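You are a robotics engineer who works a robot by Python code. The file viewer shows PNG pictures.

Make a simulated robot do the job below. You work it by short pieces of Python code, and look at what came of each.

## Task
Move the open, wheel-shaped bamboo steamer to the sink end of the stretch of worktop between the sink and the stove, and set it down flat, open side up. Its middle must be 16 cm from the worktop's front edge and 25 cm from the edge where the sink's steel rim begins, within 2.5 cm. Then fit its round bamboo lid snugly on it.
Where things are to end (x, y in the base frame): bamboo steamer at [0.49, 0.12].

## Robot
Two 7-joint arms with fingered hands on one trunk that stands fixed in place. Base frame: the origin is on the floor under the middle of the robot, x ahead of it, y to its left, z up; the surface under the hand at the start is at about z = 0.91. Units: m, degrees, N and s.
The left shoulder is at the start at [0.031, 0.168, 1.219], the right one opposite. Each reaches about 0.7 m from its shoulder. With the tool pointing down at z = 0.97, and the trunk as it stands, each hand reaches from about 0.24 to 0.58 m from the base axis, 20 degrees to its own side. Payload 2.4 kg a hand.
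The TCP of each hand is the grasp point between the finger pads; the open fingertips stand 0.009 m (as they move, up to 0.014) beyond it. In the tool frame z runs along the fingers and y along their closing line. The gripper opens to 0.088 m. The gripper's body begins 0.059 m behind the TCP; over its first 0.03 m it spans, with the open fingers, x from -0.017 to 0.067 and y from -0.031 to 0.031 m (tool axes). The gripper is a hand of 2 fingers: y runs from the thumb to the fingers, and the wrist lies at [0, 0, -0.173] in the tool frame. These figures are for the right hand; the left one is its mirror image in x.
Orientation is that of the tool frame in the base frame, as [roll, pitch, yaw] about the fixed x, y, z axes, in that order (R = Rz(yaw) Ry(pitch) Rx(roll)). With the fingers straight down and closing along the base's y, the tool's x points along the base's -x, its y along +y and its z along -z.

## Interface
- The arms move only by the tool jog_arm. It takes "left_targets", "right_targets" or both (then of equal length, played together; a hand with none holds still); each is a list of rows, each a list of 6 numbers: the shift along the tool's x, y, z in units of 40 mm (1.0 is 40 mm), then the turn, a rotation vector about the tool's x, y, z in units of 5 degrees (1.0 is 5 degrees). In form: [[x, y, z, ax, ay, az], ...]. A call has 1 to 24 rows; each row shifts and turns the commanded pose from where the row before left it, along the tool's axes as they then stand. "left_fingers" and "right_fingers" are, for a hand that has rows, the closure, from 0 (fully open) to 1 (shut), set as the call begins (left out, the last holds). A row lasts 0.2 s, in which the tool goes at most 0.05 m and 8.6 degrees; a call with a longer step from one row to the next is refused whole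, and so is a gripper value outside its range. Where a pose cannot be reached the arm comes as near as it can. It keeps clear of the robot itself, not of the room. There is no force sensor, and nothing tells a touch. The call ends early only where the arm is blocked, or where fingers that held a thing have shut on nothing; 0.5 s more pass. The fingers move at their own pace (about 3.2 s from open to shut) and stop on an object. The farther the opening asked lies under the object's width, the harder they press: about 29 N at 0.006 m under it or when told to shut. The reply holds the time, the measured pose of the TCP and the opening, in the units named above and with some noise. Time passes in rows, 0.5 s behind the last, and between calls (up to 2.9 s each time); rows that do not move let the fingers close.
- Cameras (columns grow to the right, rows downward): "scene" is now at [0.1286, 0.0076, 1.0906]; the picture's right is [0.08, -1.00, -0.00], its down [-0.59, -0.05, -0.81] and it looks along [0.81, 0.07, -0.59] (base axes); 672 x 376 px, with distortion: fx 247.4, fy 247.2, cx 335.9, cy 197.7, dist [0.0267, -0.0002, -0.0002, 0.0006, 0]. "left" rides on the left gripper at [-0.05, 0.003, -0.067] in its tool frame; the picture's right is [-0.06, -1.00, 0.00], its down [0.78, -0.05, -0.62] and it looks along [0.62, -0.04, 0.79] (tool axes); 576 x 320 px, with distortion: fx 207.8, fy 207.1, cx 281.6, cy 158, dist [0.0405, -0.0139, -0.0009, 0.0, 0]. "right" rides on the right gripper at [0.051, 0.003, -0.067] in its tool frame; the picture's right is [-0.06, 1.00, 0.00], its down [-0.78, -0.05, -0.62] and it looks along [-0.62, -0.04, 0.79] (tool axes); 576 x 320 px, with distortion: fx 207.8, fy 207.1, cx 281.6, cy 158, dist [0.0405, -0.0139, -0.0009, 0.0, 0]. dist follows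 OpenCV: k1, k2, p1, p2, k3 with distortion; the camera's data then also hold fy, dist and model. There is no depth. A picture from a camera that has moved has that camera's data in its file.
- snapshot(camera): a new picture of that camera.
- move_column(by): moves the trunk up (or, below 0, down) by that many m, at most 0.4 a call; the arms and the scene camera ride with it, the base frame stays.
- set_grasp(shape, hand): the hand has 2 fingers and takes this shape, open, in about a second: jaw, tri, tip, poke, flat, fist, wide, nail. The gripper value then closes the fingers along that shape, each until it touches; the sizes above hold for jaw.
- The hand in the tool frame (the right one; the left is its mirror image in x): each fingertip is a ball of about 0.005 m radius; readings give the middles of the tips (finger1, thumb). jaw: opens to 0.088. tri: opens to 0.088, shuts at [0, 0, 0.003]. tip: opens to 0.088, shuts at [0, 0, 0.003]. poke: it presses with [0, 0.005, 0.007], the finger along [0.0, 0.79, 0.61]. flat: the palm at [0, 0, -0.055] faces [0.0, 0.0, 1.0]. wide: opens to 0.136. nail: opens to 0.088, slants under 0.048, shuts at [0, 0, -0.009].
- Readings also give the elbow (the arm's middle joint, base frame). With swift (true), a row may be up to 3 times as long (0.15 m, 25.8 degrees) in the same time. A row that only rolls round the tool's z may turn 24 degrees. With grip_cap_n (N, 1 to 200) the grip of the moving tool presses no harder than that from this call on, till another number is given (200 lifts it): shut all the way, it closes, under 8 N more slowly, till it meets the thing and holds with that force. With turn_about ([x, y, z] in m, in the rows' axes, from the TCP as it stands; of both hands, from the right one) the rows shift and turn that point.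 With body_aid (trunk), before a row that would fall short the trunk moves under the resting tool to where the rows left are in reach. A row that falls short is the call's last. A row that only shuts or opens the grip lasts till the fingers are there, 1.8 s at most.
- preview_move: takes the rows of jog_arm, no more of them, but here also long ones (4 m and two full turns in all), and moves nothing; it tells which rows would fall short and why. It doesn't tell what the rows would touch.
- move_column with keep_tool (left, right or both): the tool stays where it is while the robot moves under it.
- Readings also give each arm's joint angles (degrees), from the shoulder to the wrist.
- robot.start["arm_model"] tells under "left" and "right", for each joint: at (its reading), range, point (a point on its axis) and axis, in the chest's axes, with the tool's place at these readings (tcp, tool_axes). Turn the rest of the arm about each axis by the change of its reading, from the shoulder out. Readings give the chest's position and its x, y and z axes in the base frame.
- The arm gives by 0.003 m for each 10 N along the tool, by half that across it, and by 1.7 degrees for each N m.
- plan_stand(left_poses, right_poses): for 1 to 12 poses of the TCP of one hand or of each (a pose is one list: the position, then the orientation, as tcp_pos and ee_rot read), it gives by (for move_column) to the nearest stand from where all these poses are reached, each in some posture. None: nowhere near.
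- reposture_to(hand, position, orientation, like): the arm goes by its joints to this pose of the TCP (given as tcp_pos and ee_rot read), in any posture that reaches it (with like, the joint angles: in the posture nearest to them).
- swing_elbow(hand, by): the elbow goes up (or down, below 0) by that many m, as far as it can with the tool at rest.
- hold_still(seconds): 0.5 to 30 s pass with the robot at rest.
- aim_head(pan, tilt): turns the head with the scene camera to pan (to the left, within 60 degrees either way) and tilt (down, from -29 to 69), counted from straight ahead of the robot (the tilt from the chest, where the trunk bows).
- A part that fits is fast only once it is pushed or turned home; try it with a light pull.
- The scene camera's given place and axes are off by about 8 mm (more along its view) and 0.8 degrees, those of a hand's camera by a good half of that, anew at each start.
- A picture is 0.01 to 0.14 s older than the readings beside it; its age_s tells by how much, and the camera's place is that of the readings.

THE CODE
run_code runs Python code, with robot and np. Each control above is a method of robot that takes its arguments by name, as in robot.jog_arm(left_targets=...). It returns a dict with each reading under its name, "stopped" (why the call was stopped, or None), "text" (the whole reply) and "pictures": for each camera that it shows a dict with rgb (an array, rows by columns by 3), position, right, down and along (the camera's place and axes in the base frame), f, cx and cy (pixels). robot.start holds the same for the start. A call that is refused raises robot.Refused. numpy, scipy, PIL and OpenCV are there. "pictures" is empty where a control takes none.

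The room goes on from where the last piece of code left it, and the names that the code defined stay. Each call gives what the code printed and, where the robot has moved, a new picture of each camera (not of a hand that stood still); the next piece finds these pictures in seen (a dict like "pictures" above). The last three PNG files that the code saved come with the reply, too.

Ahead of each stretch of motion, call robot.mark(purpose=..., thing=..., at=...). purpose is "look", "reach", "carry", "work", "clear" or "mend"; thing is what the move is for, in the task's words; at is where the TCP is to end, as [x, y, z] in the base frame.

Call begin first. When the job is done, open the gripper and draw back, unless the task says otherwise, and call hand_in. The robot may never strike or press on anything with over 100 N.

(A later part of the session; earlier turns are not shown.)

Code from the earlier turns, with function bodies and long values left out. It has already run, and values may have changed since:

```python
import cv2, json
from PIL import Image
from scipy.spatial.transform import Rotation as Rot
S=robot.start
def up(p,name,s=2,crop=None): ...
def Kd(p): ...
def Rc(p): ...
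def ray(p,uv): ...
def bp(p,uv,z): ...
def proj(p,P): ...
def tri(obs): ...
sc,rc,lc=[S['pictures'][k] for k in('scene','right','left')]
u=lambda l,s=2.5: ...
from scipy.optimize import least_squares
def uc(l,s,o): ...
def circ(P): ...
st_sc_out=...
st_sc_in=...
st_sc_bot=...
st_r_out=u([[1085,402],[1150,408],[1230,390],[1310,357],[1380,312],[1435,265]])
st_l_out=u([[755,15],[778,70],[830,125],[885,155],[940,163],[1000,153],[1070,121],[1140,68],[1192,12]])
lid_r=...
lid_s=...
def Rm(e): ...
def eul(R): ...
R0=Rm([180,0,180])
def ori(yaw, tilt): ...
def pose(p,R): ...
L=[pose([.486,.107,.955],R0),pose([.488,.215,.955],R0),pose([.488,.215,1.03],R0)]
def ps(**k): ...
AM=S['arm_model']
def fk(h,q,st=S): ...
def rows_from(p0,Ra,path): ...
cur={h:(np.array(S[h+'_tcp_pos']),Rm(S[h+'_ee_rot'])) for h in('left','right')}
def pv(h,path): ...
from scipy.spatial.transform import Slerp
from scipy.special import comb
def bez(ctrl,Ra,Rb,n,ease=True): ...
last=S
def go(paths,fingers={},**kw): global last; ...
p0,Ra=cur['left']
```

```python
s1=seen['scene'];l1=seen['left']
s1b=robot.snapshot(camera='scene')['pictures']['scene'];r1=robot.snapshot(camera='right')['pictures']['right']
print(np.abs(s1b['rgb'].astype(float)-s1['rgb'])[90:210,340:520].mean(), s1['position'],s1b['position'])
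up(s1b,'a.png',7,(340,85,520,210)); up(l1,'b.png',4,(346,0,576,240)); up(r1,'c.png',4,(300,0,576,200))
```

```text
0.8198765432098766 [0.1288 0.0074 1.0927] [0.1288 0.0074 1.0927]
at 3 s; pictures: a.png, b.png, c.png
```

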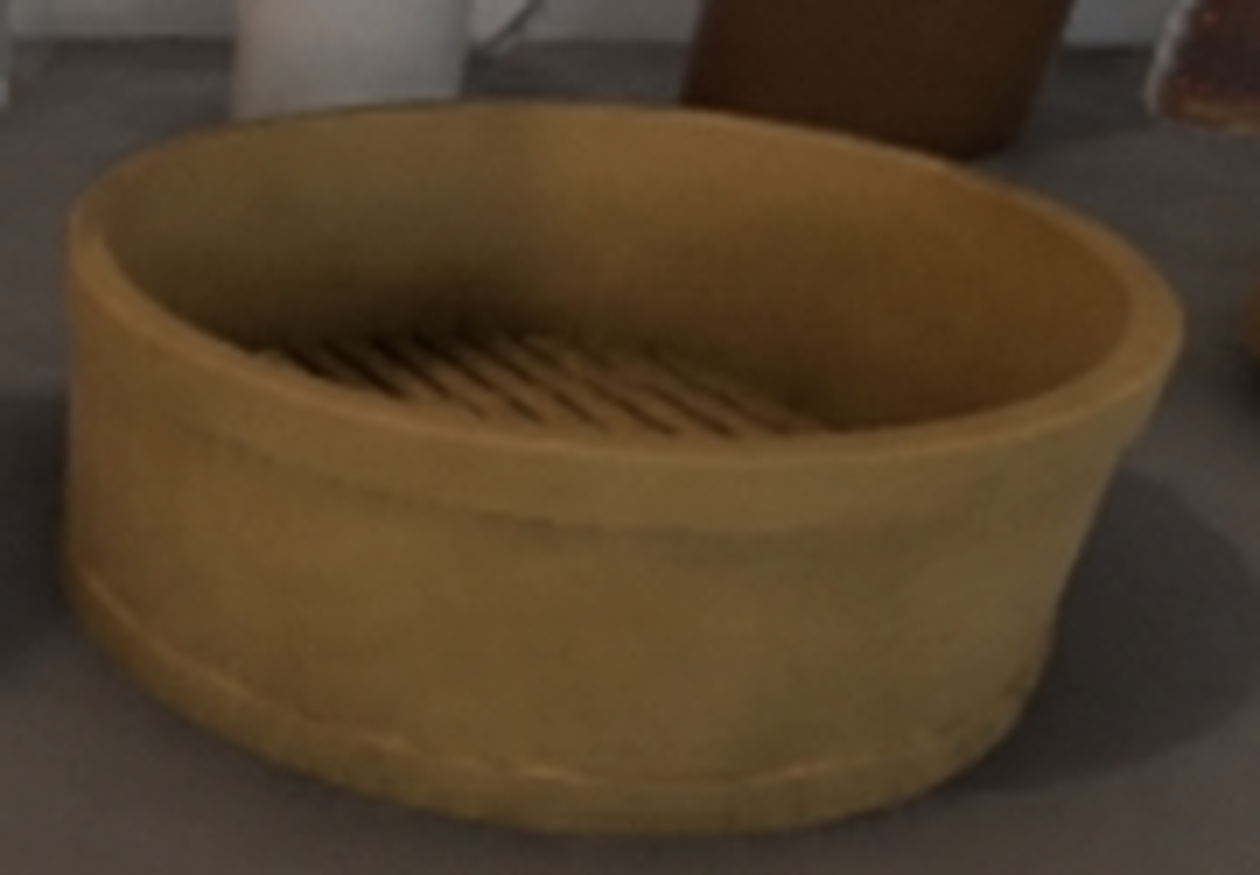

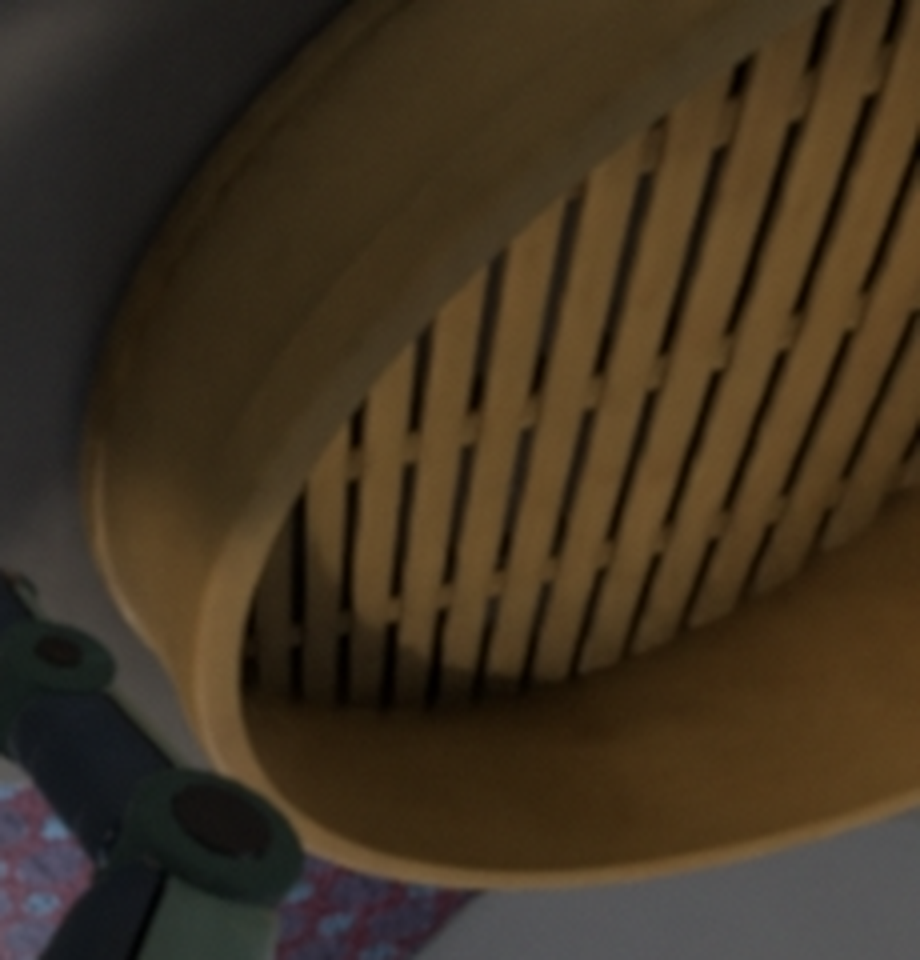

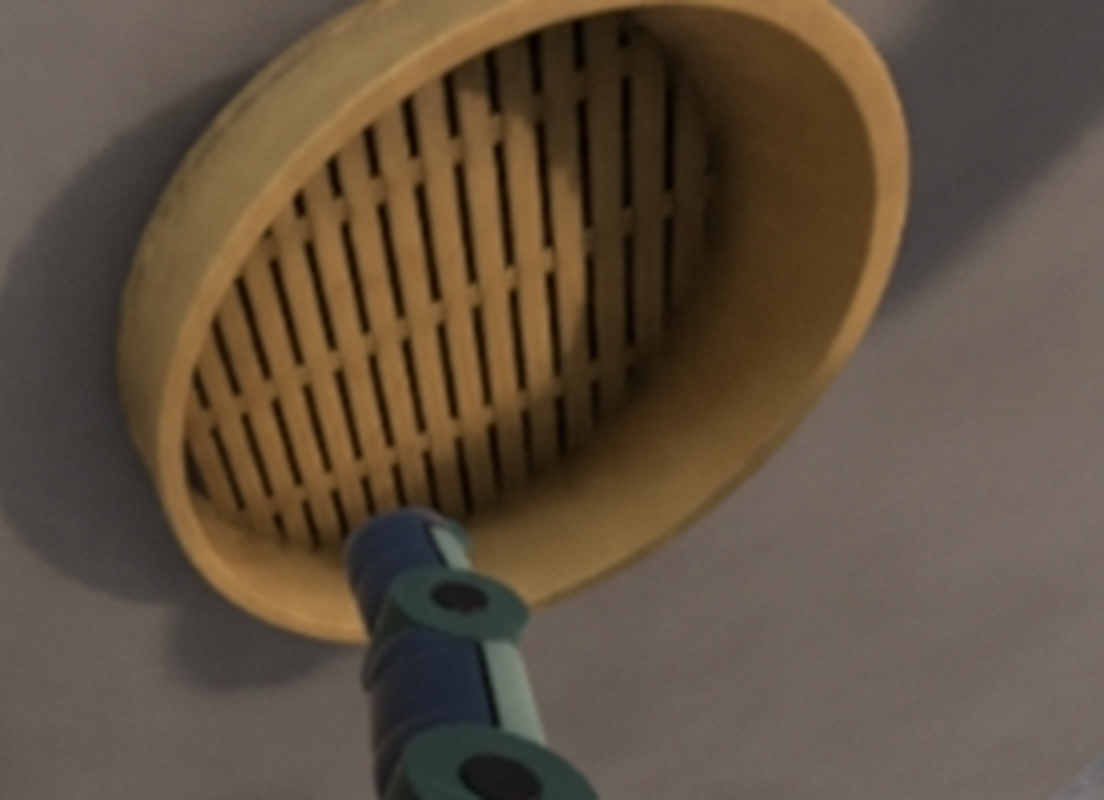

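```python
a_sc=uc([[68,225],[90,190],[160,148],[280,115],[420,100],[560,99],[720,113],[880,143],[1030,192],[1140,255],[1183,325],[1150,385],[1060,428],[920,458],[760,467],[600,458],[440,432],[290,388],[160,328],[90,275]],7,(340,85))
a_sb=uc([[75,615],[150,695],[270,765],[420,812],[560,835],[700,835],[850,815],[960,765],[1025,705]],7,(340,85))
a_l=uc([[192,690],[200,610],[235,525],[210,760],[320,862],[400,882],[500,889],[620,882],[760,855],[910,806]],4,(346,0))
a_li=uc([[240,680],[250,595],[300,488],[360,402],[430,322],[500,252],[580,183],[660,117],[745,55],[825,3],[255,750],[300,812],[380,858],[500,873],[620,867],[760,840],[910,792]],4,(346,0))
a_r=uc([[835,3],[885,70],[910,160],[900,260],[855,360],[780,450],[690,530],[600,582],[540,610],[340,644],[270,628],[205,578],[165,505],[158,430],[180,335],[235,235],[310,140],[400,65],[500,8]],4,(300,0))
a_ri=uc([[790,22],[850,90],[877,180],[865,280],[830,350],[185,470],[190,380],[225,295],[290,200],[370,122],[460,62],[560,22],[660,4]],4,(300,0))
for z in(.976,.978,.98,.982,.984,.986):
    print(z,circ(bp(s1b,a_sc,z)),circ(bp(l1,a_l,z)),circ(bp(l1,a_li,z)),circ(bp(r1,a_r,z)),circ(bp(r1,a_ri,z)))
print(circ(bp(s1b,a_sb,.91)))
def tips(r,h): return np.array(r[h+'_tcp_pos'])+np.array(r[h+'_fingertips'])@Rm(r[h+'_ee_rot']).T
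print(proj(s1b,tips(last,'left')),proj(l1,tips(last,'left')))
up(s1b,'a.png',10,(235,0,335,100)); up(l1,'b.png',5,(160,110,400,210))
print(pv('left',[([.475,.02,1.02],R0),([.475,.02,.955],R0),([.488,.215,.985],R0)]))
```

```text
0.976 [ 0.4877 -0.0868  0.1041  0.0012] [ 0.4727 -0.0679  0.0951  0.0004] [ 0.4732 -0.0693  0.0889  0.0004] [ 0.4777 -0.0774  0.0995  0.001 ] [ 0.4774 -0.0768  0.0922  0.0005]
0.978 [ 0.4816 -0.0852  0.1023  0.0011] [ 0.4738 -0.0649  0.0935  0.0003] [ 0.4743 -0.0662  0.0874  0.0004] [ 0.4768 -0.0787  0.0987  0.001 ] [ 0.4765 -0.0781  0.0914  0.0005]
0.98 [ 0.4754 -0.0835  0.1006  0.0011] [ 0.4749 -0.0619  0.0919  0.0003] [ 0.4754 -0.0632  0.0859  0.0004] [ 0.4759 -0.0801  0.0979  0.001 ] [ 0.4756 -0.0795  0.0907  0.0005]
0.982 [ 0.4693 -0.0819  0.0988  0.0011] [ 0.4759 -0.0589  0.0903  0.0003] [ 0.4764 -0.0602  0.0843  0.0003] [ 0.475  -0.0814  0.0971  0.001 ] [ 0.4747 -0.0808  0.0899  0.0005]
0.984 [ 0.4631 -0.0803  0.097   0.0011] [ 0.477  -0.0559  0.0886  0.0003] [ 0.4775 -0.0571  0.0828  0.0003] [ 0.4741 -0.0827  0.0963  0.001 ] [ 0.4739 -0.0822  0.0892  0.0005]
0.986 [ 0.457  -0.0787  0.0952  0.0011] [ 0.4781 -0.0528  0.087   0.0003] [ 0.4786 -0.0541  0.0813  0.0003] [ 0.4732 -0.0841  0.0955  0.001 ] [ 0.473  -0.0835  0.0884  0.0005]
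[ 0.474  -0.0814  0.0997  0.0006]
[[262.1584  80.1828]
 [304.8603  80.742 ]] [[207.417  142.7279]
 [347.8318 147.7334]]
every row is in reach
left fingertips at the last pose, as now bent (base frame): [[0.487, 0.245, 0.982], [0.487, 0.186, 0.983]]
at 3 s; pictures: scene, a.png, b.png
```

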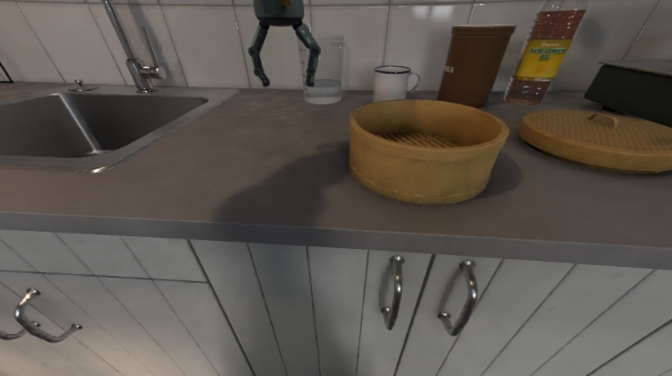

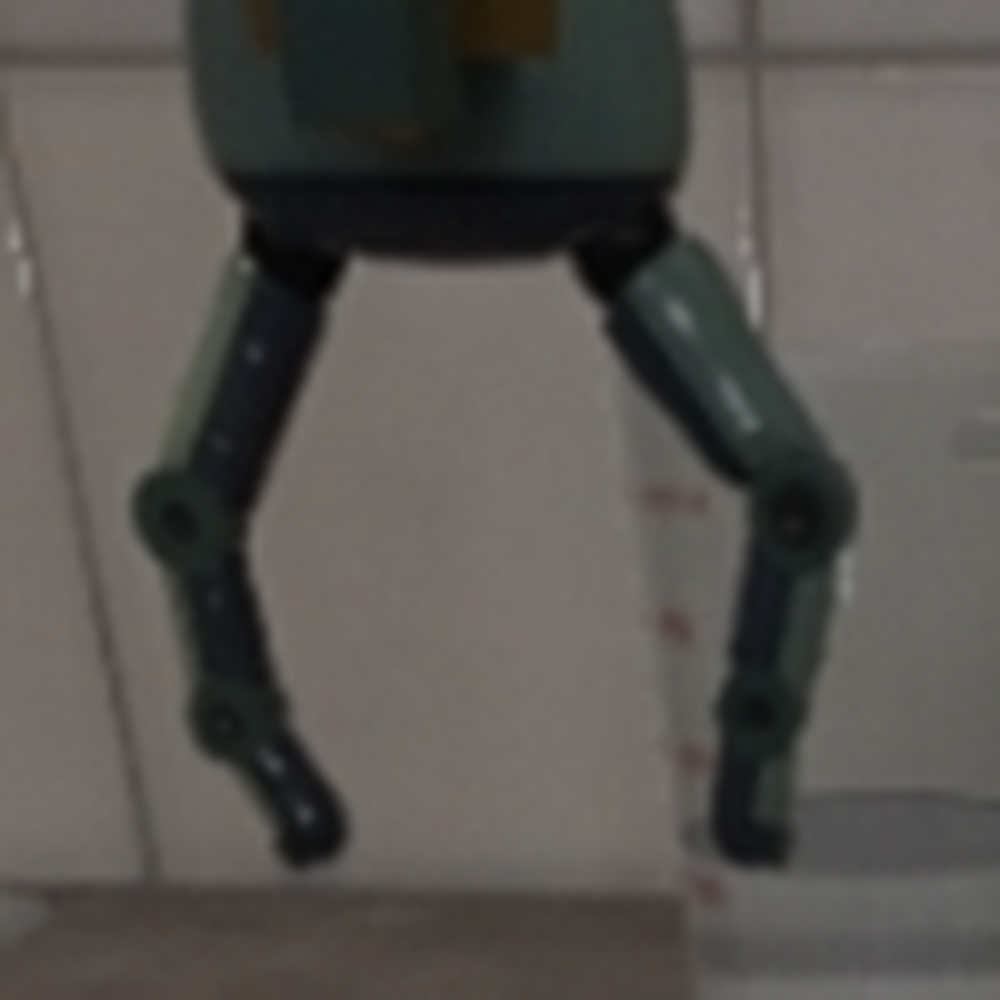

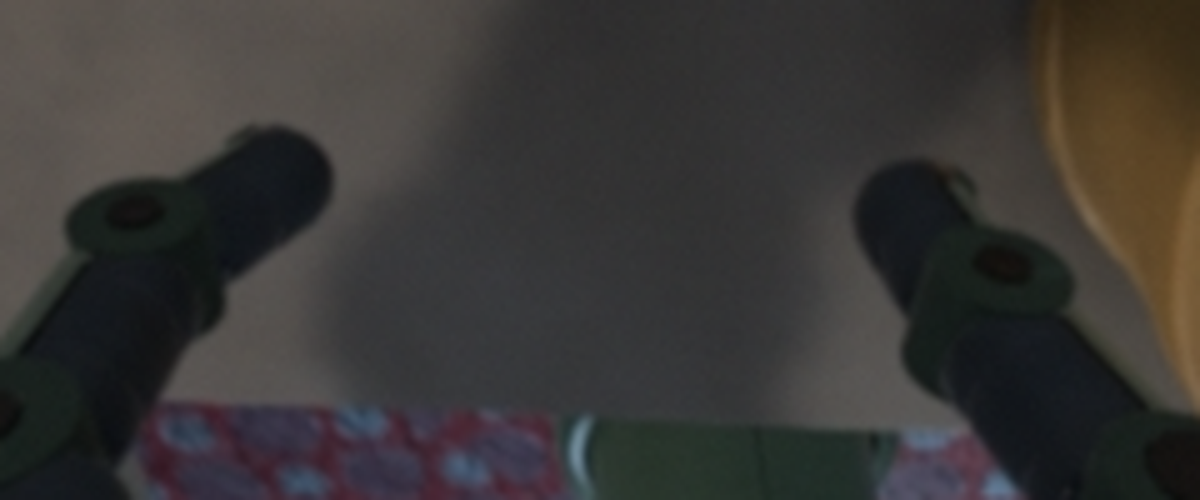

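```python
def upg(p,name,s,crop,g=.6,pts=None):
    im=np.array(p['rgb'])[crop[1]:crop[3],crop[0]:crop[2]]
    im=(255*(im/255.)**g).astype(np.uint8)
    im=cv2.resize(im,None,fx=s,fy=s,interpolation=cv2.INTER_CUBIC)
    if pts is not None:
        for q in pts:
            q=(np.array(q)-crop[:2]+.5)*s-.5
            if np.all(np.abs(q)<1e4): cv2.circle(im,(int(round(q[0])),int(round(q[1]))),2,(255,0,0),-1)
    Image.fromarray(im).save(name);return im
A=upg(rc,'t.png',10,(140,125,200,175));B=upg(rc,'t.png',10,(375,115,435,165))
C=upg(lc,'t.png',10,(140,120,200,170));D=upg(lc,'t.png',10,(355,130,415,180))
E=upg(l1,'t.png',10,(180,120,240,170));F=upg(l1,'t.png',10,(315,130,375,180))
Image.fromarray(np.vstack([np.hstack([A,B]),np.hstack([C,D])])).save('a.png');Image.fromarray(np.hstack([E,F])).save('b.png')
import os;os.remove('t.png')
print(proj(rc,tips(S,'right')),proj(lc,tips(S,'left')))
rr=robot.snapshot(camera='left');print(rr['text'])
```

```text
[[408.3196 143.0117]
 [170.7412 158.0327]] [[155.6096 142.9419]
 [397.2543 155.1505]]
taken
at 3 s; pictures: a.png, b.png
```

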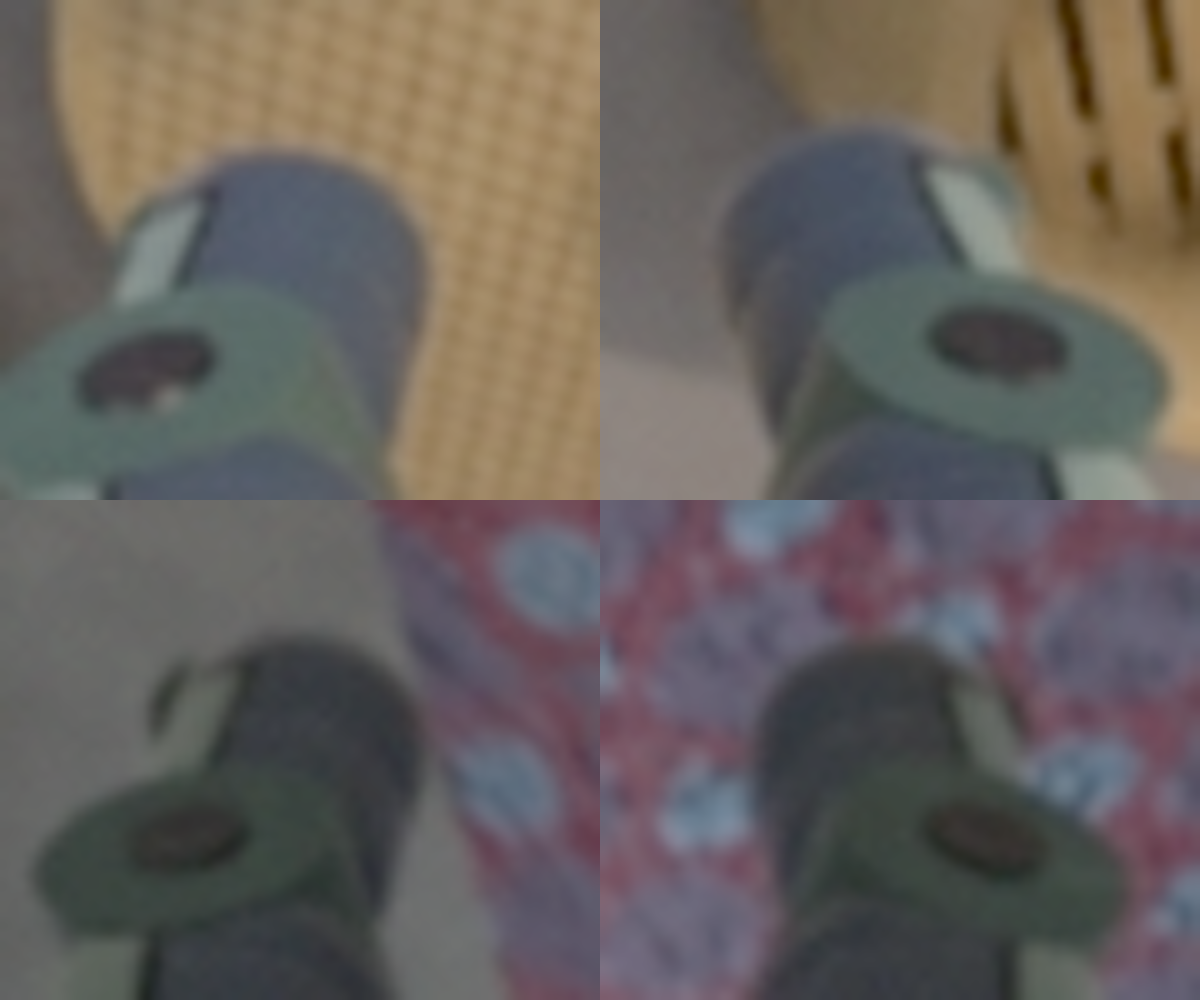

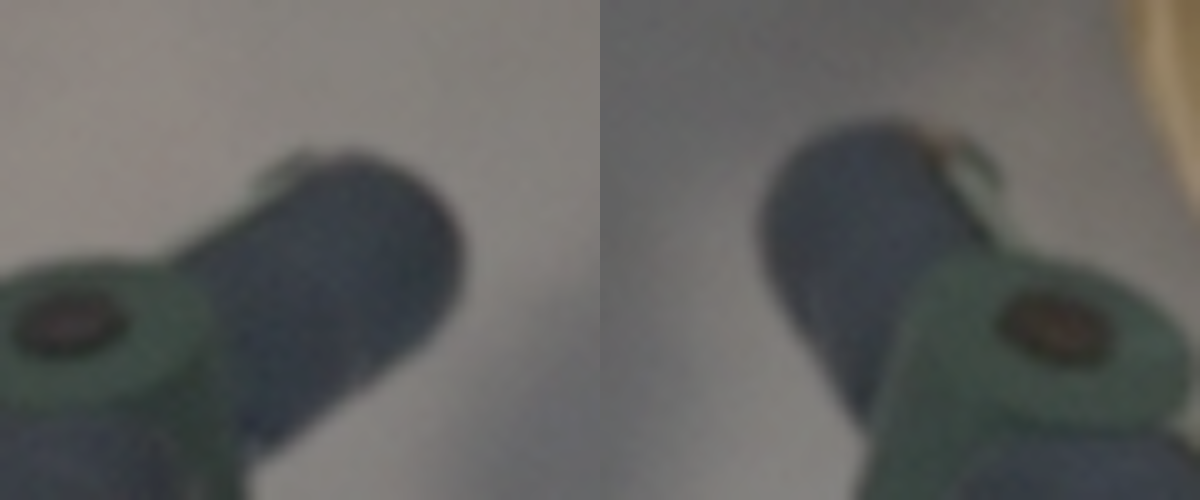

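```python
PAR={}
def par(n,v,sig=None): PAR[n]=[np.atleast_1d(np.array(v,float)),np.atleast_1d(np.array(v,float)),None if sig is None else np.atleast_1d(np.array(sig,float))]
par('scene',np.zeros(6),[.006,.006,.01,.012,.012,.012]);par('left',np.zeros(6),[.004,.004,.007,.008,.008,.008]);par('right',np.zeros(6),[.004,.004,.007,.008,.008,.008])
par('zt',.91,.005);par('edge',[.326,0],[1,.005]);par('sink',.368);par('st',[.1,.092,.98]);par('c0',[.486,.012]);par('c1',[.475,-.078]);par('lid',[.1,.94]);par('l0',[.56,-.372])
def cor(p,n,V=None):
    d=(V[n] if V else PAR[n][0]);R=Rc(p);q=dict(p);q['position']=np.array(p['position'])+R@d[:3]
    if 'id' in p:
        e=(V[p['id']] if V else PAR[p['id']][0]);q['position']=q['position']+e[:3];R=Rot.from_rotvec(e[3:]).as_matrix()@R
    R2=R@Rot.from_rotvec(d[3:]).as_matrix();q['right'],q['down'],q['along']=R2.T;return q
def tag(p,name,sp=.0007,sr=.0017):
    p['id']='pic_'+name;par(p['id'],np.zeros(6),[sp]*3+[sr]*3)
for p,n in((sc,'sc'),(rc,'rc'),(lc,'lc'),(s1b,'s1'),(l1,'l1'),(r1,'r1')): tag(p,n)
def rcirc(q,uv,c,r,z):
    P=bp(q,uv,z);d=P[:,:2]-c;a=np.arctan2(d[:,1],d[:,0])
    f=lambda a:proj(q,np.c_[c[0]+r*np.cos(a),c[1]+r*np.sin(a),np.full(len(a),z)])
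    for it in range(2):
        p0=f(a);t=(f(a+1e-3)-p0)/1e-3;a=a+((uv-p0)*t).sum(1)/(t*t).sum(1)
    p0=f(a);t=(f(a+1e-3)-p0);t/=np.linalg.norm(t,axis=1)[:,None];e=uv-p0
    return e[:,0]*t[:,1]-e[:,1]*t[:,0]
def rline(q,uv,o,d):
    o=np.array(o,float);d=np.array(d,float);P=bp(q,uv,o[2]);X=o+np.outer((P-o)@d,d);p0=proj(q,X);t=proj(q,X+d*1e-3)-p0;t/=np.linalg.norm(t,axis=1)[:,None];e=uv-p0
    return e[:,0]*t[:,1]-e[:,1]*t[:,0]
OBS={}
def ocirc(name,p,n,uv,ck,kind,sig=.7):
    def f(V):
        r,z={'out':(V['st'][0],V['st'][2]),'in':(V['st'][1],V['st'][2]),'bot':(V['st'][0],V['zt'][0]),'lid':(V['lid'][0],V['lid'][1])}[kind]
        return rcirc(cor(p,n,V),uv,V[ck],r,z)/sig
    OBS[name]=f
def opt(name,p,n,P,uv,sig,rigid=False):
    if rigid: p={k:v for k,v in p.items() if k!='id'}
    OBS[name]=lambda V:((proj(cor(p,n,V),P)-uv)/sig).ravel()
def toolcam(p,st,h):
    R=Rm(st[h+'_ee_rot']);q={k:v for k,v in p.items() if k!='id'}
    q['position']=np.array([-.0503,.003,-.067] if h=='left' else [.0507,.003,-.067])
    for k in('right','down','along'): q[k]=R.T@p[k]
    return q
TL=toolcam(lc,S,'left');TR=toolcam(rc,S,'right')
print([Rm(S[h+'_ee_rot']).T@(S['pictures'][h]['position']-S[h+'_tcp_pos']) for h in('left','right')],Rm(last['left_ee_rot']).T@(l1['position']-last['left_tcp_pos']))
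ocirc('s0o',sc,'scene',st_sc_out,'c0','out');ocirc('s0i',sc,'scene',st_sc_in,'c0','in');ocirc('s0b',sc,'scene',st_sc_bot,'c0','bot')
ocirc('r0o',rc,'right',st_r_out,'c0','out');ocirc('l0o',lc,'left',st_l_out,'c0','out')
ocirc('r0i',rc,'right',uc([[232,730],[265,625],[355,482],[465,358],[590,252],[715,170],[850,108],[980,66],[1080,55],[1190,72]],6,(376,0)),'c0','in')
ocirc('l0i',lc,'left',uc([[135,10],[175,130],[240,225],[330,300],[420,338],[510,351],[620,333],[760,278],[900,185],[1030,70]],6,(290,0)),'c0','in')
ocirc('s1o',s1b,'scene',a_sc,'c1','out');ocirc('s1b',s1b,'scene',a_sb,'c1','bot')
ocirc('l1o',l1,'left',a_l,'c1','out');ocirc('l1i',l1,'left',a_li,'c1','in');ocirc('r1o',r1,'right',a_r,'c1','out');ocirc('r1i',r1,'right',a_ri,'c1','in')
ocirc('lidr',rc,'right',lid_r,'l0','lid');ocirc('lids',sc,'scene',lid_s[[0,1,5,6,7,8,9,10,11,12]],'l0','lid')
op=np.array([[0,.049,.003],[0,-.05,.003]])
opt('tr',TR,'right',op,np.array([[401,139.2],[167.5,152]]),1.5);opt('tl',TL,'left',op,np.array([[168.7,144.2],[382.9,155.1]]),1.5)
opt('tl1',TL,'left',np.array([[0,.029,.0037],[0,-.030,.0037]]),np.array([[214.1,145.9],[342.1,152.7]]),1.5)
opt('ts1',s1b,'scene',tips(last,'left'),np.array([[265.7,82.5],[309.5,82.8]]),.8)
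for nm,p,n,uv in(('es',sc,'scene',u([[10,527],[450,547],[900,574],[1300,594],[1670,616]])),('el',lc,'left',u([[10,177],[415,203],[860,232],[1380,257]])),('el1',l1,'left',uc([[170,402],[550,414],[890,430]],5,(160,110)))):
    OBS[nm]=(lambda p,n,uv:lambda V:rline(cor(p,n,V),uv,[V['edge'][0],0,V['zt'][0]],[V['edge'][1],1,0])/.8)(p,n,uv)
for nm,p,n,uv in(('ks',sc,'scene',u([[262,420],[400,340],[598,226]])),('kl',lc,'left',u([[243,5]])),('kr',rc,'right',u([[1312,585],[1438,475]]))):
    OBS[nm]=(lambda p,n,uv:lambda V:rline(cor(p,n,V),uv,[.5,V['sink'][0],V['zt'][0]+.001],[1,-V['edge'][1],0])/1.)(p,n,uv)
def solve(verbose=True):
    ks=list(PAR);x0=np.concatenate([PAR[k][0] for k in ks])
    def un(x):
        V={};i=0
        for k in ks: n=len(PAR[k][0]);V[k]=x[i:i+n];i+=n
        return V
    def F(x):
        V=un(x);return np.concatenate([f(V) for f in OBS.values()]+[(V[k]-PAR[k][1])/PAR[k][2] for k in ks if PAR[k][2] is not None])
    r=least_squares(F,x0,x_scale=.01,loss='soft_l1',f_scale=2,max_nfev=12);V=un(r.x);sd=un(np.sqrt(np.diag(np.linalg.pinv(r.jac.T@r.jac))))
    for k in ks:
        PAR[k][0]=V[k]
        if not k.startswith('pic'): print(k,V[k],'+-',sd[k])
    if verbose: print({n:round(float(np.sqrt(np.mean(f(V)**2))),2) for n,f in OBS.items()})
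import time;t=time.time();solve();print(time.time()-t)
```

```text
[array([-0.051 ,  0.0015, -0.0669]), array([ 0.0503,  0.0008, -0.066 ])] [-0.0498  0.001  -0.0675]
scene [-0.0069 -0.0049  0.0023 -0.0027  0.0032  0.001 ] +- [0.0016 0.0011 0.0012 0.0025 0.0038 0.0024]
left [ 0.0018 -0.0006 -0.0106 -0.0073  0.0019 -0.0014] +- [0.0005 0.0005 0.0007 0.0036 0.0036 0.0028]
right [-0.0013  0.0011 -0.0027 -0.0079  0.0062  0.0048] +- [0.0006 0.0005 0.0007 0.0034 0.0029 0.0031]
zt [0.911] +- [0.0008]
edge [ 0.328  -0.0026] +- [0.001  0.0031]
sink [0.3717] +- [0.0021]
st [0.0999 0.0921 0.9815] +- [0.0003 0.0003 0.0007]
c0 [0.4906 0.0142] +- [0.0009 0.0008]
c1 [ 0.4785 -0.0766] +- [0.0009 0.0006]
lid [0.0996 0.9422] +- [0.0008 0.0013]
l0 [ 0.5641 -0.3718] +- [0.0019 0.0016]
{'s0o': 0.5, 's0i': 0.66, 's0b': 0.6, 'r0o': 0.86, 'l0o': 1.7, 'r0i': 0.66, 'l0i': 0.87, 's1o': 0.57, 's1b': 0.7, 'l1o': 0.66, 'l1i': 0.68, 'r1o': 0.89, 'r1i': 0.98, 'lidr': 0.65, 'lids': 0.97, 'tr': 0.11, 'tl': 0.21, 'tl1': 0.47, 'ts1': 0.48, 'es': 0.63, 'el': 0.29, 'el1': 0.47, 'ks': 0.86, 'kl': 1.0, 'kr': 0.64}
3.74222469329834
at 3 s; pictures: none, as the robot has not moved
```

```python
c1=PAR['c1'][0].copy();G=np.array([.489,.1205]);W=.0955
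def pv2(pl,pr):
    try: return robot.preview_move(left_targets=rows_from(*cur['left'],pl),right_targets=rows_from(*cur['right'],pr))['text']
    except robot.Refused as e: return 'refused '+str(e)
P=lambda c,s,z:np.array([c[0],c[1]+s*W,z])
seq=[(c1,1.015),(c1,.961),(c1,.99),(G,.99),(G,.96),(G,1.03)]
t=pv2([(P(c,1,z),R0) for c,z in seq],[(P(c,-1,z),R0) for c,z in seq]);print(t)
if 'every row is in reach' in t:
    robot.mark(purpose='reach',thing='bamboo steamer',at=[float(x) for x in P(c1,1,.961)])
    pl,Rl=cur['left'];pr,Rr=cur['right']
    r=go({'left':bez([pl,P(c1,1,1.035),P(c1,1,1.012)],Rl,R0,7),'right':bez([pr,P(c1,-1,1.11),P(c1,-1,1.012)],Rr,R0,7)},{'left':.45,'right':.45})
```

```text
every row is in reach
left fingertips at the last pose, as now bent (base frame): [[0.488, 0.246, 1.027], [0.488, 0.187, 1.028]]
right fingertips at the last pose, as now bent (base frame): [[0.489, 0.074, 1.026], [0.489, -0.025, 1.027]]
left cmd [0.4785 0.0189 1.012 ] [180.   0. 180.] meas [0.4797, 0.0214, 1.0116] [179.9, -0.1, 180.0] gap 0.0495 [88.0, 13.0, -88.6, 65.0, -94.4, 88.4, -38.0] [[0.0003, 0.0285, 0.0039], [-0.0011, -0.0297, 0.0036]]
right cmd [ 0.4785 -0.1721  1.012 ] [180.   0. 180.] meas [0.4783, -0.1716, 1.0122] [-179.9, -0.1, -180.0] gap 0.0485 [83.7, 36.5, -81.7, 76.1, 82.2, -91.1, -51.0] [[-0.0005, 0.029, 0.0034], [0.0007, -0.0301, 0.0028]]
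stopped None t 5.3
at 5 s; pictures: scene, right, left
```

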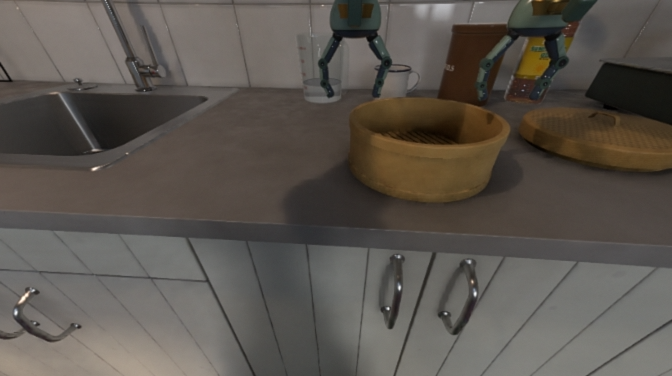

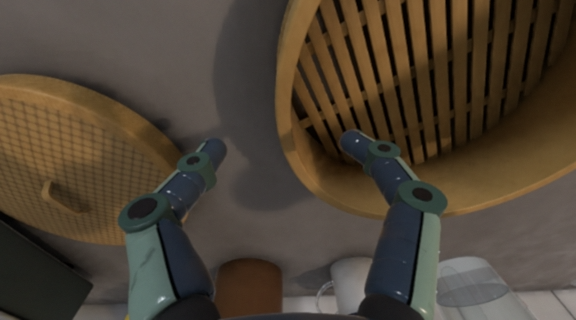

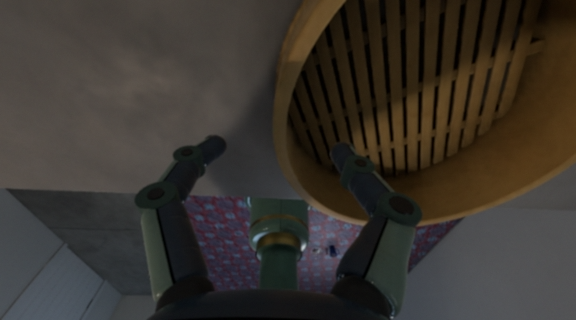

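```python
s2,l2,r2=seen['scene'],seen['left'],seen['right'];st2=last
def ring(c,r,z,n=90):
    a=np.linspace(0,2*np.pi,n,endpoint=False);return np.c_[c[0]+r*np.cos(a),c[1]+r*np.sin(a),np.full(n,z)]
def vis(q,P): return proj(q,P[((P-q['position'])@q['along'])/np.linalg.norm(P-q['position'],axis=1)>.45])
Ro,Ri,zr=PAR['st'][0]
pts=np.vstack([ring(c1,Ro,zr),ring(c1,Ri,zr),ring(PAR['l0'][0],*PAR['lid'][0])])
upg(l2,'a.png',2.5,(0,0,576,320),.7,vis(cor(l2,'left'),pts));upg(r2,'b.png',2.5,(0,0,576,320),.7,vis(cor(r2,'right'),pts));upg(s2,'c.png',4,(300,0,672,220),.7,vis(cor(s2,'scene'),np.vstack([pts,tips(last,'left'),tips(last,'right')])))
print(l2['position'],r2['position'],s2['position'],last['chest position'])
```

```text
[0.5314 0.0223 1.0795] [ 0.4281 -0.1685  1.0786] [0.1292 0.0073 1.0896] [0.0176, -0.0012, 1.2185]
at 5 s; pictures: a.png, b.png, c.png
```

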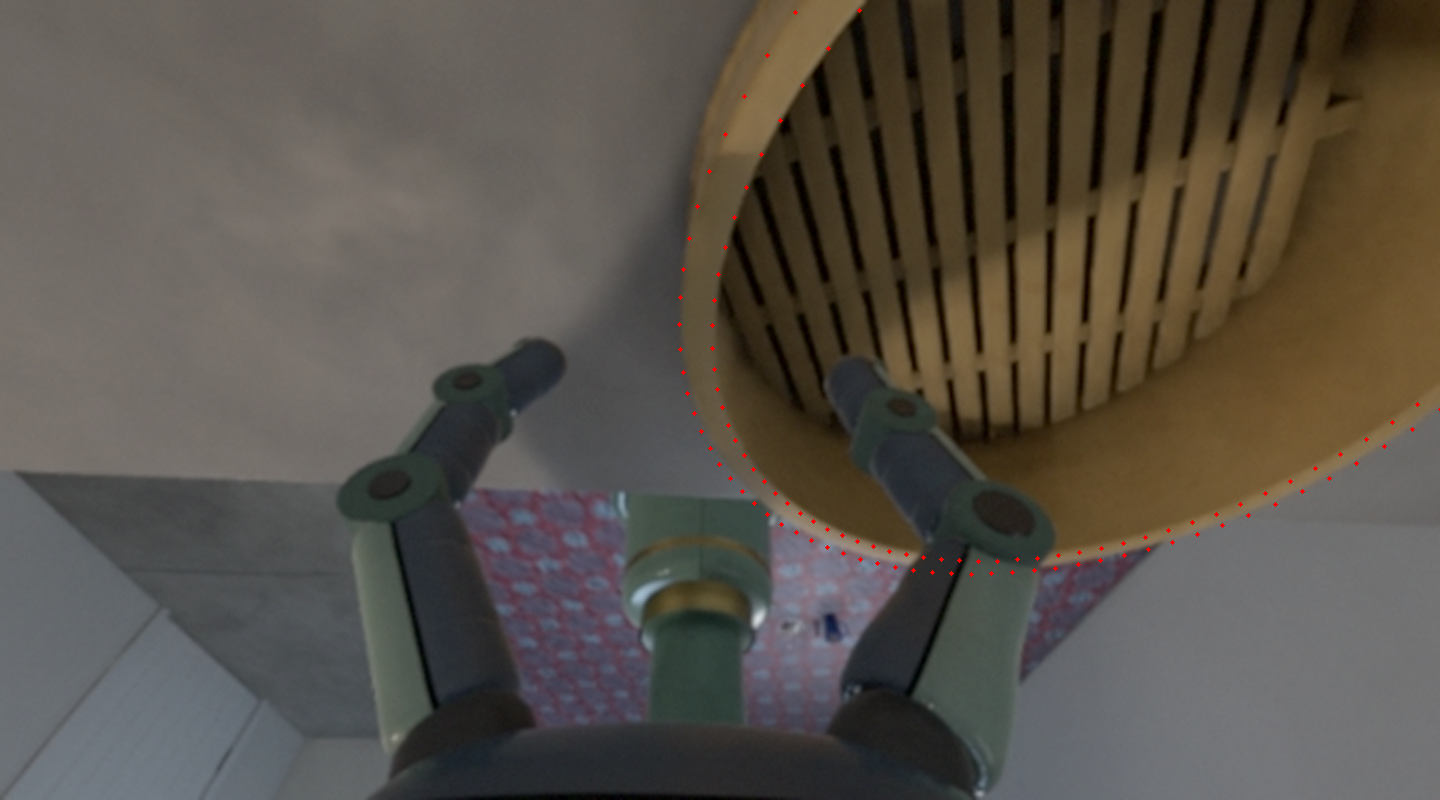

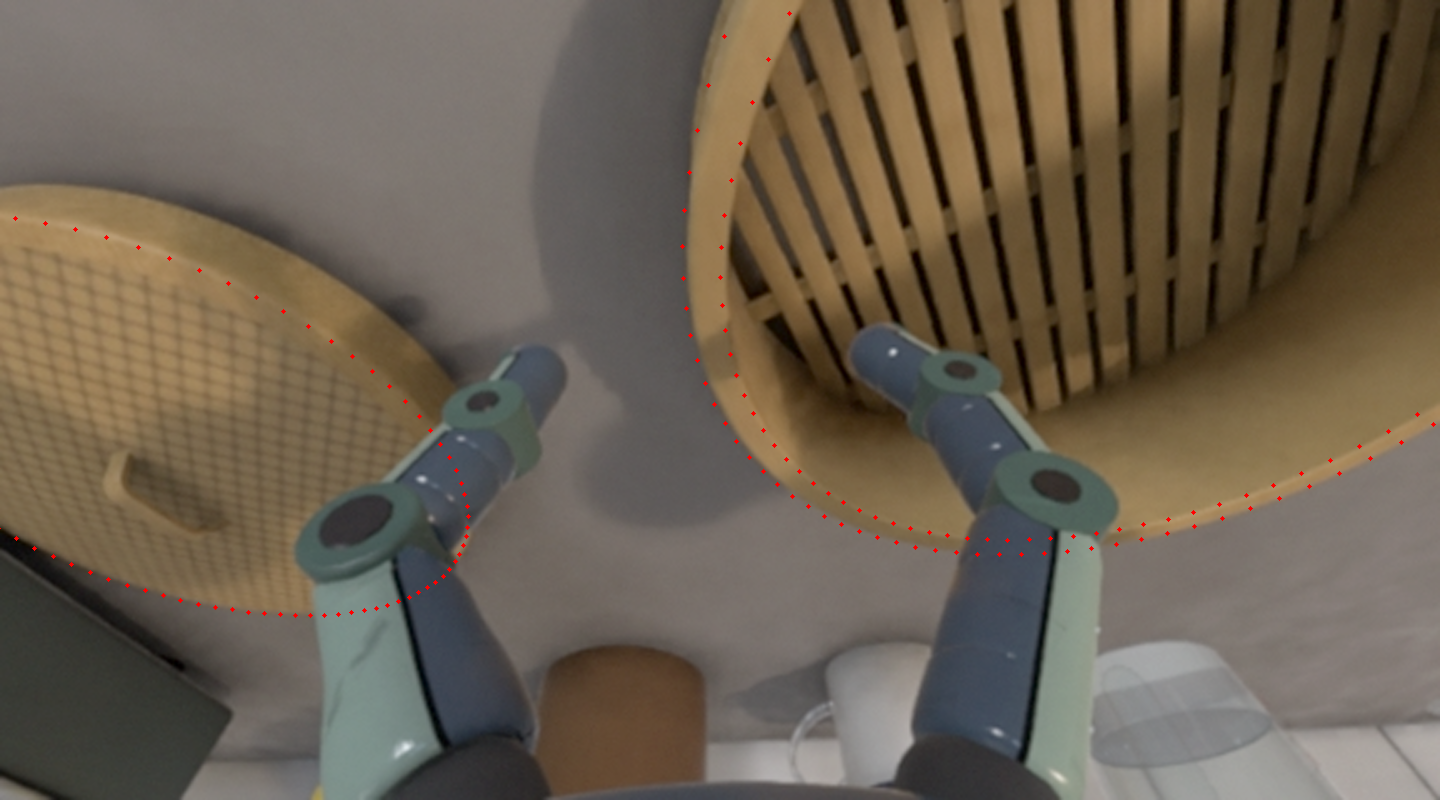

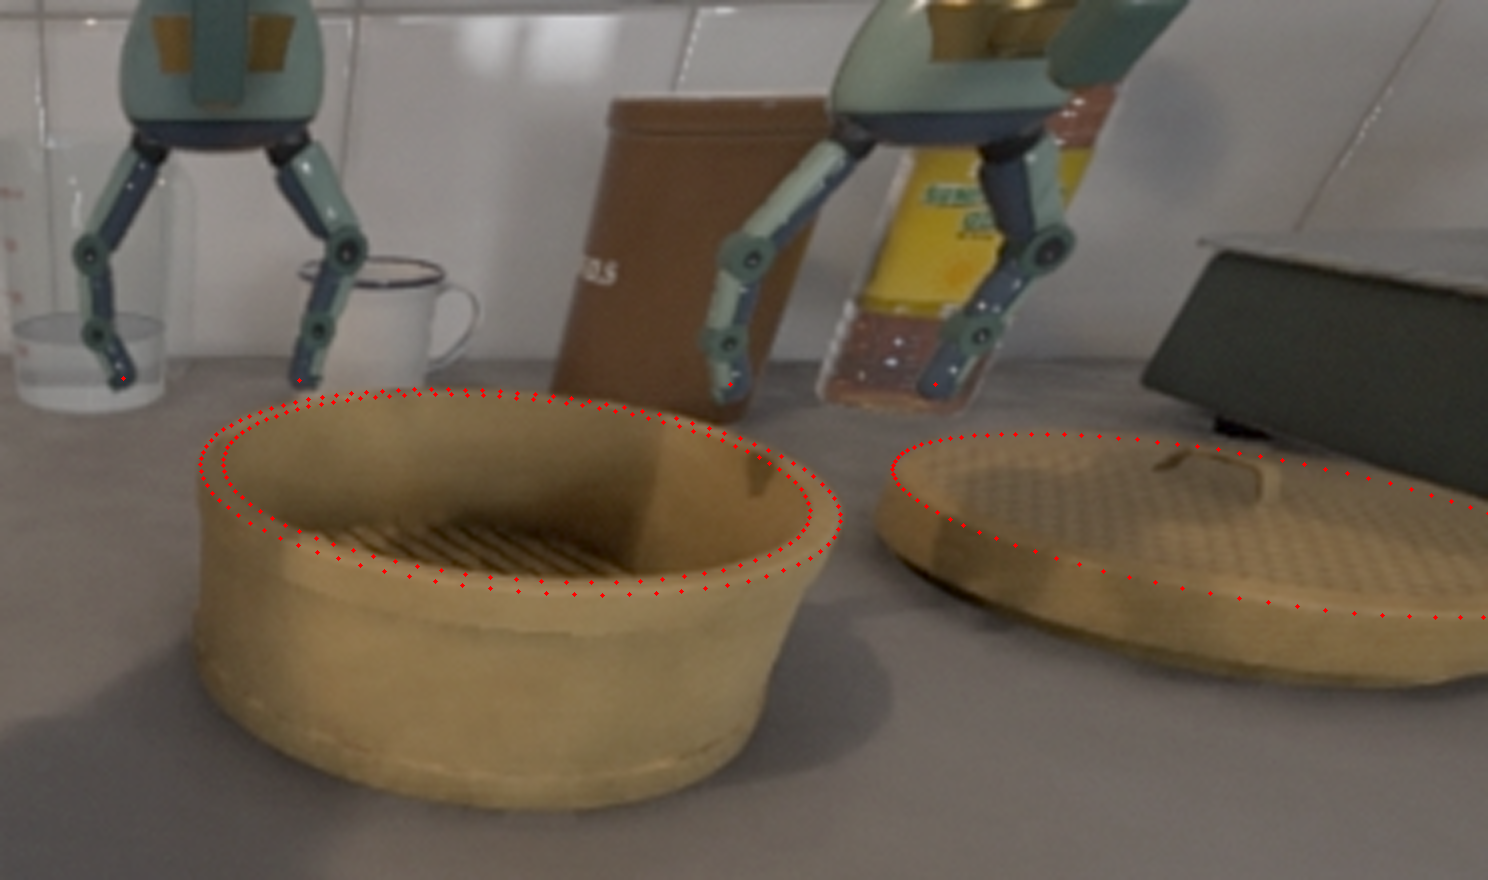

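```python
offL=np.array([-.0003,-.0008,0])
def both(ctrl,n,**k):
    pl,Rl=cur['left'];pr,Rr=cur['right']
    return {'left':bez([pl]+[P(c,1,z)+offL for c,z in ctrl],Rl,R0,n,**k),'right':bez([pr]+[P(c,-1,z) for c,z in ctrl],Rr,R0,n,**k)}
r=go(both([(c1,.962)],4))
r=go({h:[cur[h]] for h in cur},{'left':1,'right':1},grip_cap_n=16)
print(r['text'])
```

```text
left cmd [0.4782 0.0181 0.962 ] [180.   0. 180.] meas [0.4779, 0.0191, 0.9606] [179.9, -0.1, 179.9] gap 0.0495 [82.7, 11.7, -91.0, 62.6, -97.4, 82.9, -38.7] [[0.0003, 0.0285, 0.0039], [-0.0011, -0.0297, 0.0036]]
right cmd [ 0.4785 -0.1721  0.962 ] [180.   0. 180.] meas [0.4772, -0.172, 0.9622] [-179.9, -0.1, -180.0] gap 0.0485 [79.6, 35.7, -85.1, 74.2, 80.5, -84.3, -51.5] [[-0.0005, 0.029, 0.0034], [0.0007, -0.0301, 0.0028]]
stopped None t 6.6
left cmd [0.4782 0.0181 0.962 ] [180.   0. 180.] meas [0.4776, 0.0188, 0.9606] [179.9, -0.1, 179.9] gap 0.0049 [82.7, 11.8, -91.0, 62.8, -97.4, 82.9, -38.5] [[-0.0004, 0.0066, 0.0028], [-0.0004, -0.0065, 0.0019]]
right cmd [ 0.4785 -0.1721  0.962 ] [180.   0. 180.] meas [0.4772, -0.1721, 0.9623] [-179.9, -0.1, 179.9] gap 0.0044 [79.5, 35.8, -85.1, 74.2, 80.5, -84.4, -51.5] [[0.0002, 0.0072, 0.0028], [0.0007, -0.0061, 0.0024]]
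stopped None t 9.2
clock: 9.2
left_tcp_pos: [0.4776, 0.0188, 0.9606]
left_ee_rot: [179.9, -0.1, 179.9]
left_finger_gap: 0.0049
left_shape: jaw
left_fingertips: [[-0.0004, 0.0066, 0.0028], [-0.0004, -0.0065, 0.0019]]
left_joint angles: [82.7, 11.8, -91.0, 62.8, -97.4, 82.9, -38.5]
left_elbow: [0.2989, 0.1954, 1.1716]
right_tcp_pos: [0.4772, -0.1721, 0.9623]
right_ee_rot: [-179.9, -0.1, 179.9]
right_finger_gap: 0.0044
right_shape: jaw
right_fingertips: [[0.0002, 0.0072, 0.0028], [0.0007, -0.0061, 0.0024]]
right_joint angles: [79.5, 35.8, -85.1, 74.2, 80.5, -84.4, -51.5]
right_elbow: [0.2621, -0.3052, 1.1666]
left joints allow a turn about the tool's z of: [130.0, -210.0]
right joints allow a turn about the tool's z of: [230.0, -120.0]
trunk travel left (down, up): [-0.448, 0.402]
chest position: [0.0178, -0.0013, 1.2186]
chest axes: [[0.9988, 0.0, -0.05], [0.0, 1.0, 0.0007], [0.05, -0.0007, 0.9988]]
head pan, tilt: [4.8, 35.9]
at 9 s; pictures: scene, right, left
```

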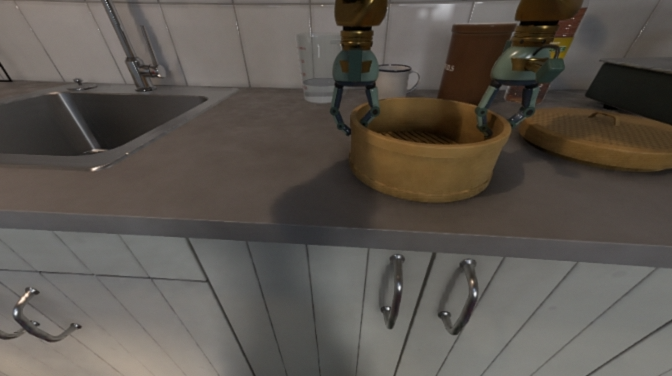

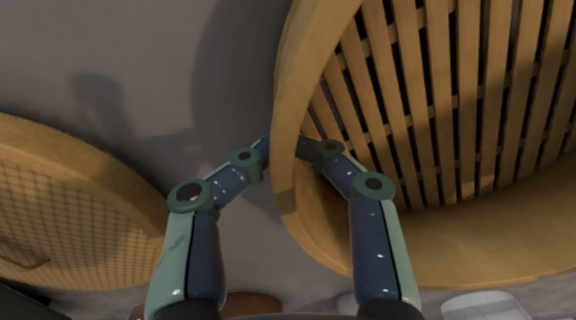

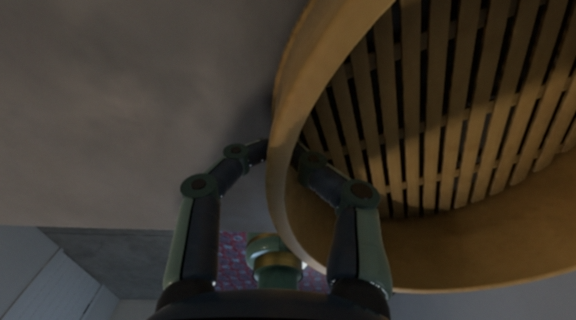

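```python
r3=seen['right'];st3=last
robot.mark(purpose='carry',thing='bamboo steamer',at=[float(x) for x in P(G,1,.962)])
r=go(both([(c1,.992)],4))
```

```text
left cmd [0.4782 0.0181 0.992 ] [180.   0. 180.] meas [0.4794, 0.0193, 0.9918] [179.9, -0.1, 179.9] gap 0.0048 [85.9, 12.6, -89.6, 64.8, -95.6, 86.2, -37.7] [[-0.0004, 0.0066, 0.0028], [-0.0004, -0.0065, 0.0019]]
right cmd [ 0.4785 -0.1721  0.992 ] [180.   0. 180.] meas [0.478, -0.1713, 0.993] [-180.0, -0.1, 179.9] gap 0.0044 [82.4, 36.6, -83.5, 76.0, 81.9, -88.2, -50.9] [[0.0002, 0.0072, 0.0028], [-0.0007, -0.0058, 0.0021]]
stopped None t 10.5
at 10 s; pictures: scene, right, left
```

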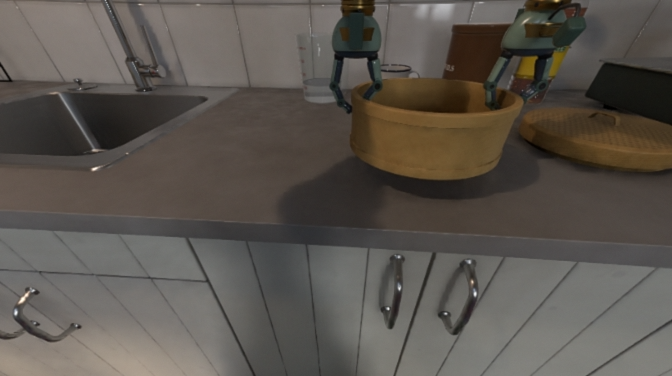

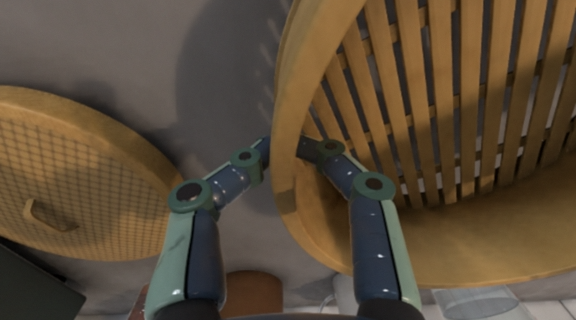

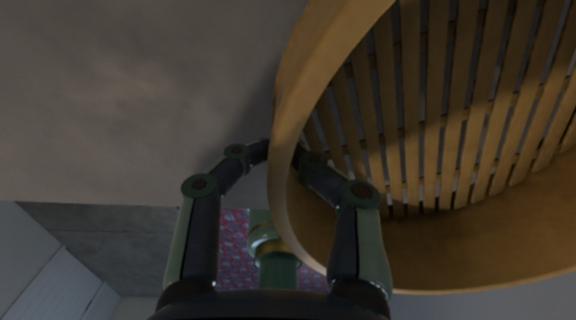

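```python
r4=seen['right']
pa=both([(G,.997),(G,.997),(G,.966)],12)
for h,s,o in(('left',1,offL),('right',-1,0)):
    pa[h]+= [(P(G,s,.9625)+o,R0),(P(G,s,.961)+o,R0)]
t=pv2(pa['left'],pa['right']);print(t)
if 'every row is in reach' in t: r=go(pa)
```

```text
every row is in reach
left fingertips at the last pose, as now bent (base frame): [[0.488, 0.222, 0.959], [0.488, 0.209, 0.96]]
right fingertips at the last pose, as now bent (base frame): [[0.488, 0.032, 0.958], [0.488, 0.019, 0.959]]
left cmd [0.4887 0.2152 0.961 ] [180.   0. 180.] meas [0.4868, 0.2183, 0.9612] [179.9, -0.1, 180.0] gap 0.0038 [82.1, 38.8, -89.2, 68.4, -95.7, 81.6, -60.1] [[0.0007, 0.0063, 0.0037], [-0.0004, -0.0065, 0.0019]]
right cmd [0.489 0.025 0.961] [180.   0. 180.] meas [0.4893, 0.0279, 0.9635] [-179.8, -0.1, -180.0] gap 0.0045 [80.7, -0.9, -85.5, 46.1, 78.1, -85.1, -43.0] [[0.0002, 0.0072, 0.0028], [-0.0007, -0.0058, 0.0021]]
stopped None t 13.6
at 14 s; pictures: scene, right, left
```

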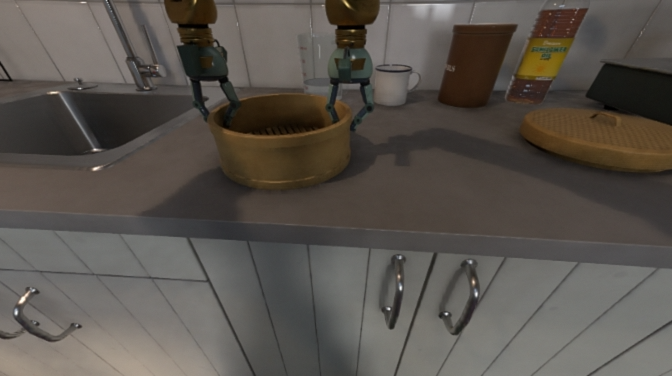

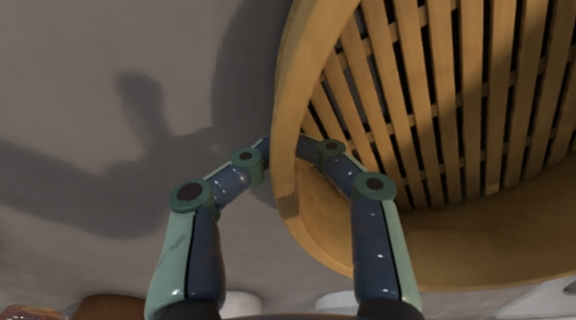

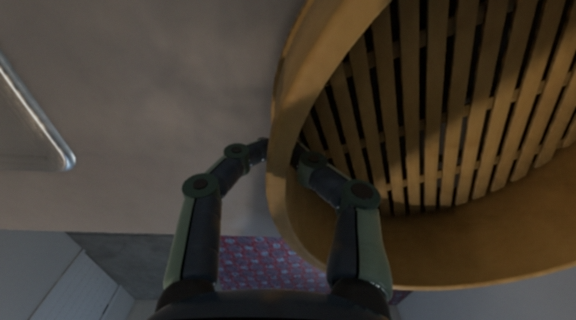

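```python
s5,l5,r5=seen['scene'],seen['left'],seen['right'];st5=last
A=upg(r2,'a.png',12,(30,170,100,225),.8);B=upg(r4,'a.png',12,(15,190,85,245),.8)
Image.fromarray(np.hstack([A,B])).save('a.png')
A=upg(rc,'b.png',20,(192,132,227,170),.8);B=upg(s2,'b.png',20,(582,98,628,136),.7)
Image.fromarray(np.hstack([A,B])).save('b.png')
upg(r2,'c.png',6,(0,60,210,260),.8);
```

```text
at 14 s; pictures: a.png, b.png, c.png
```

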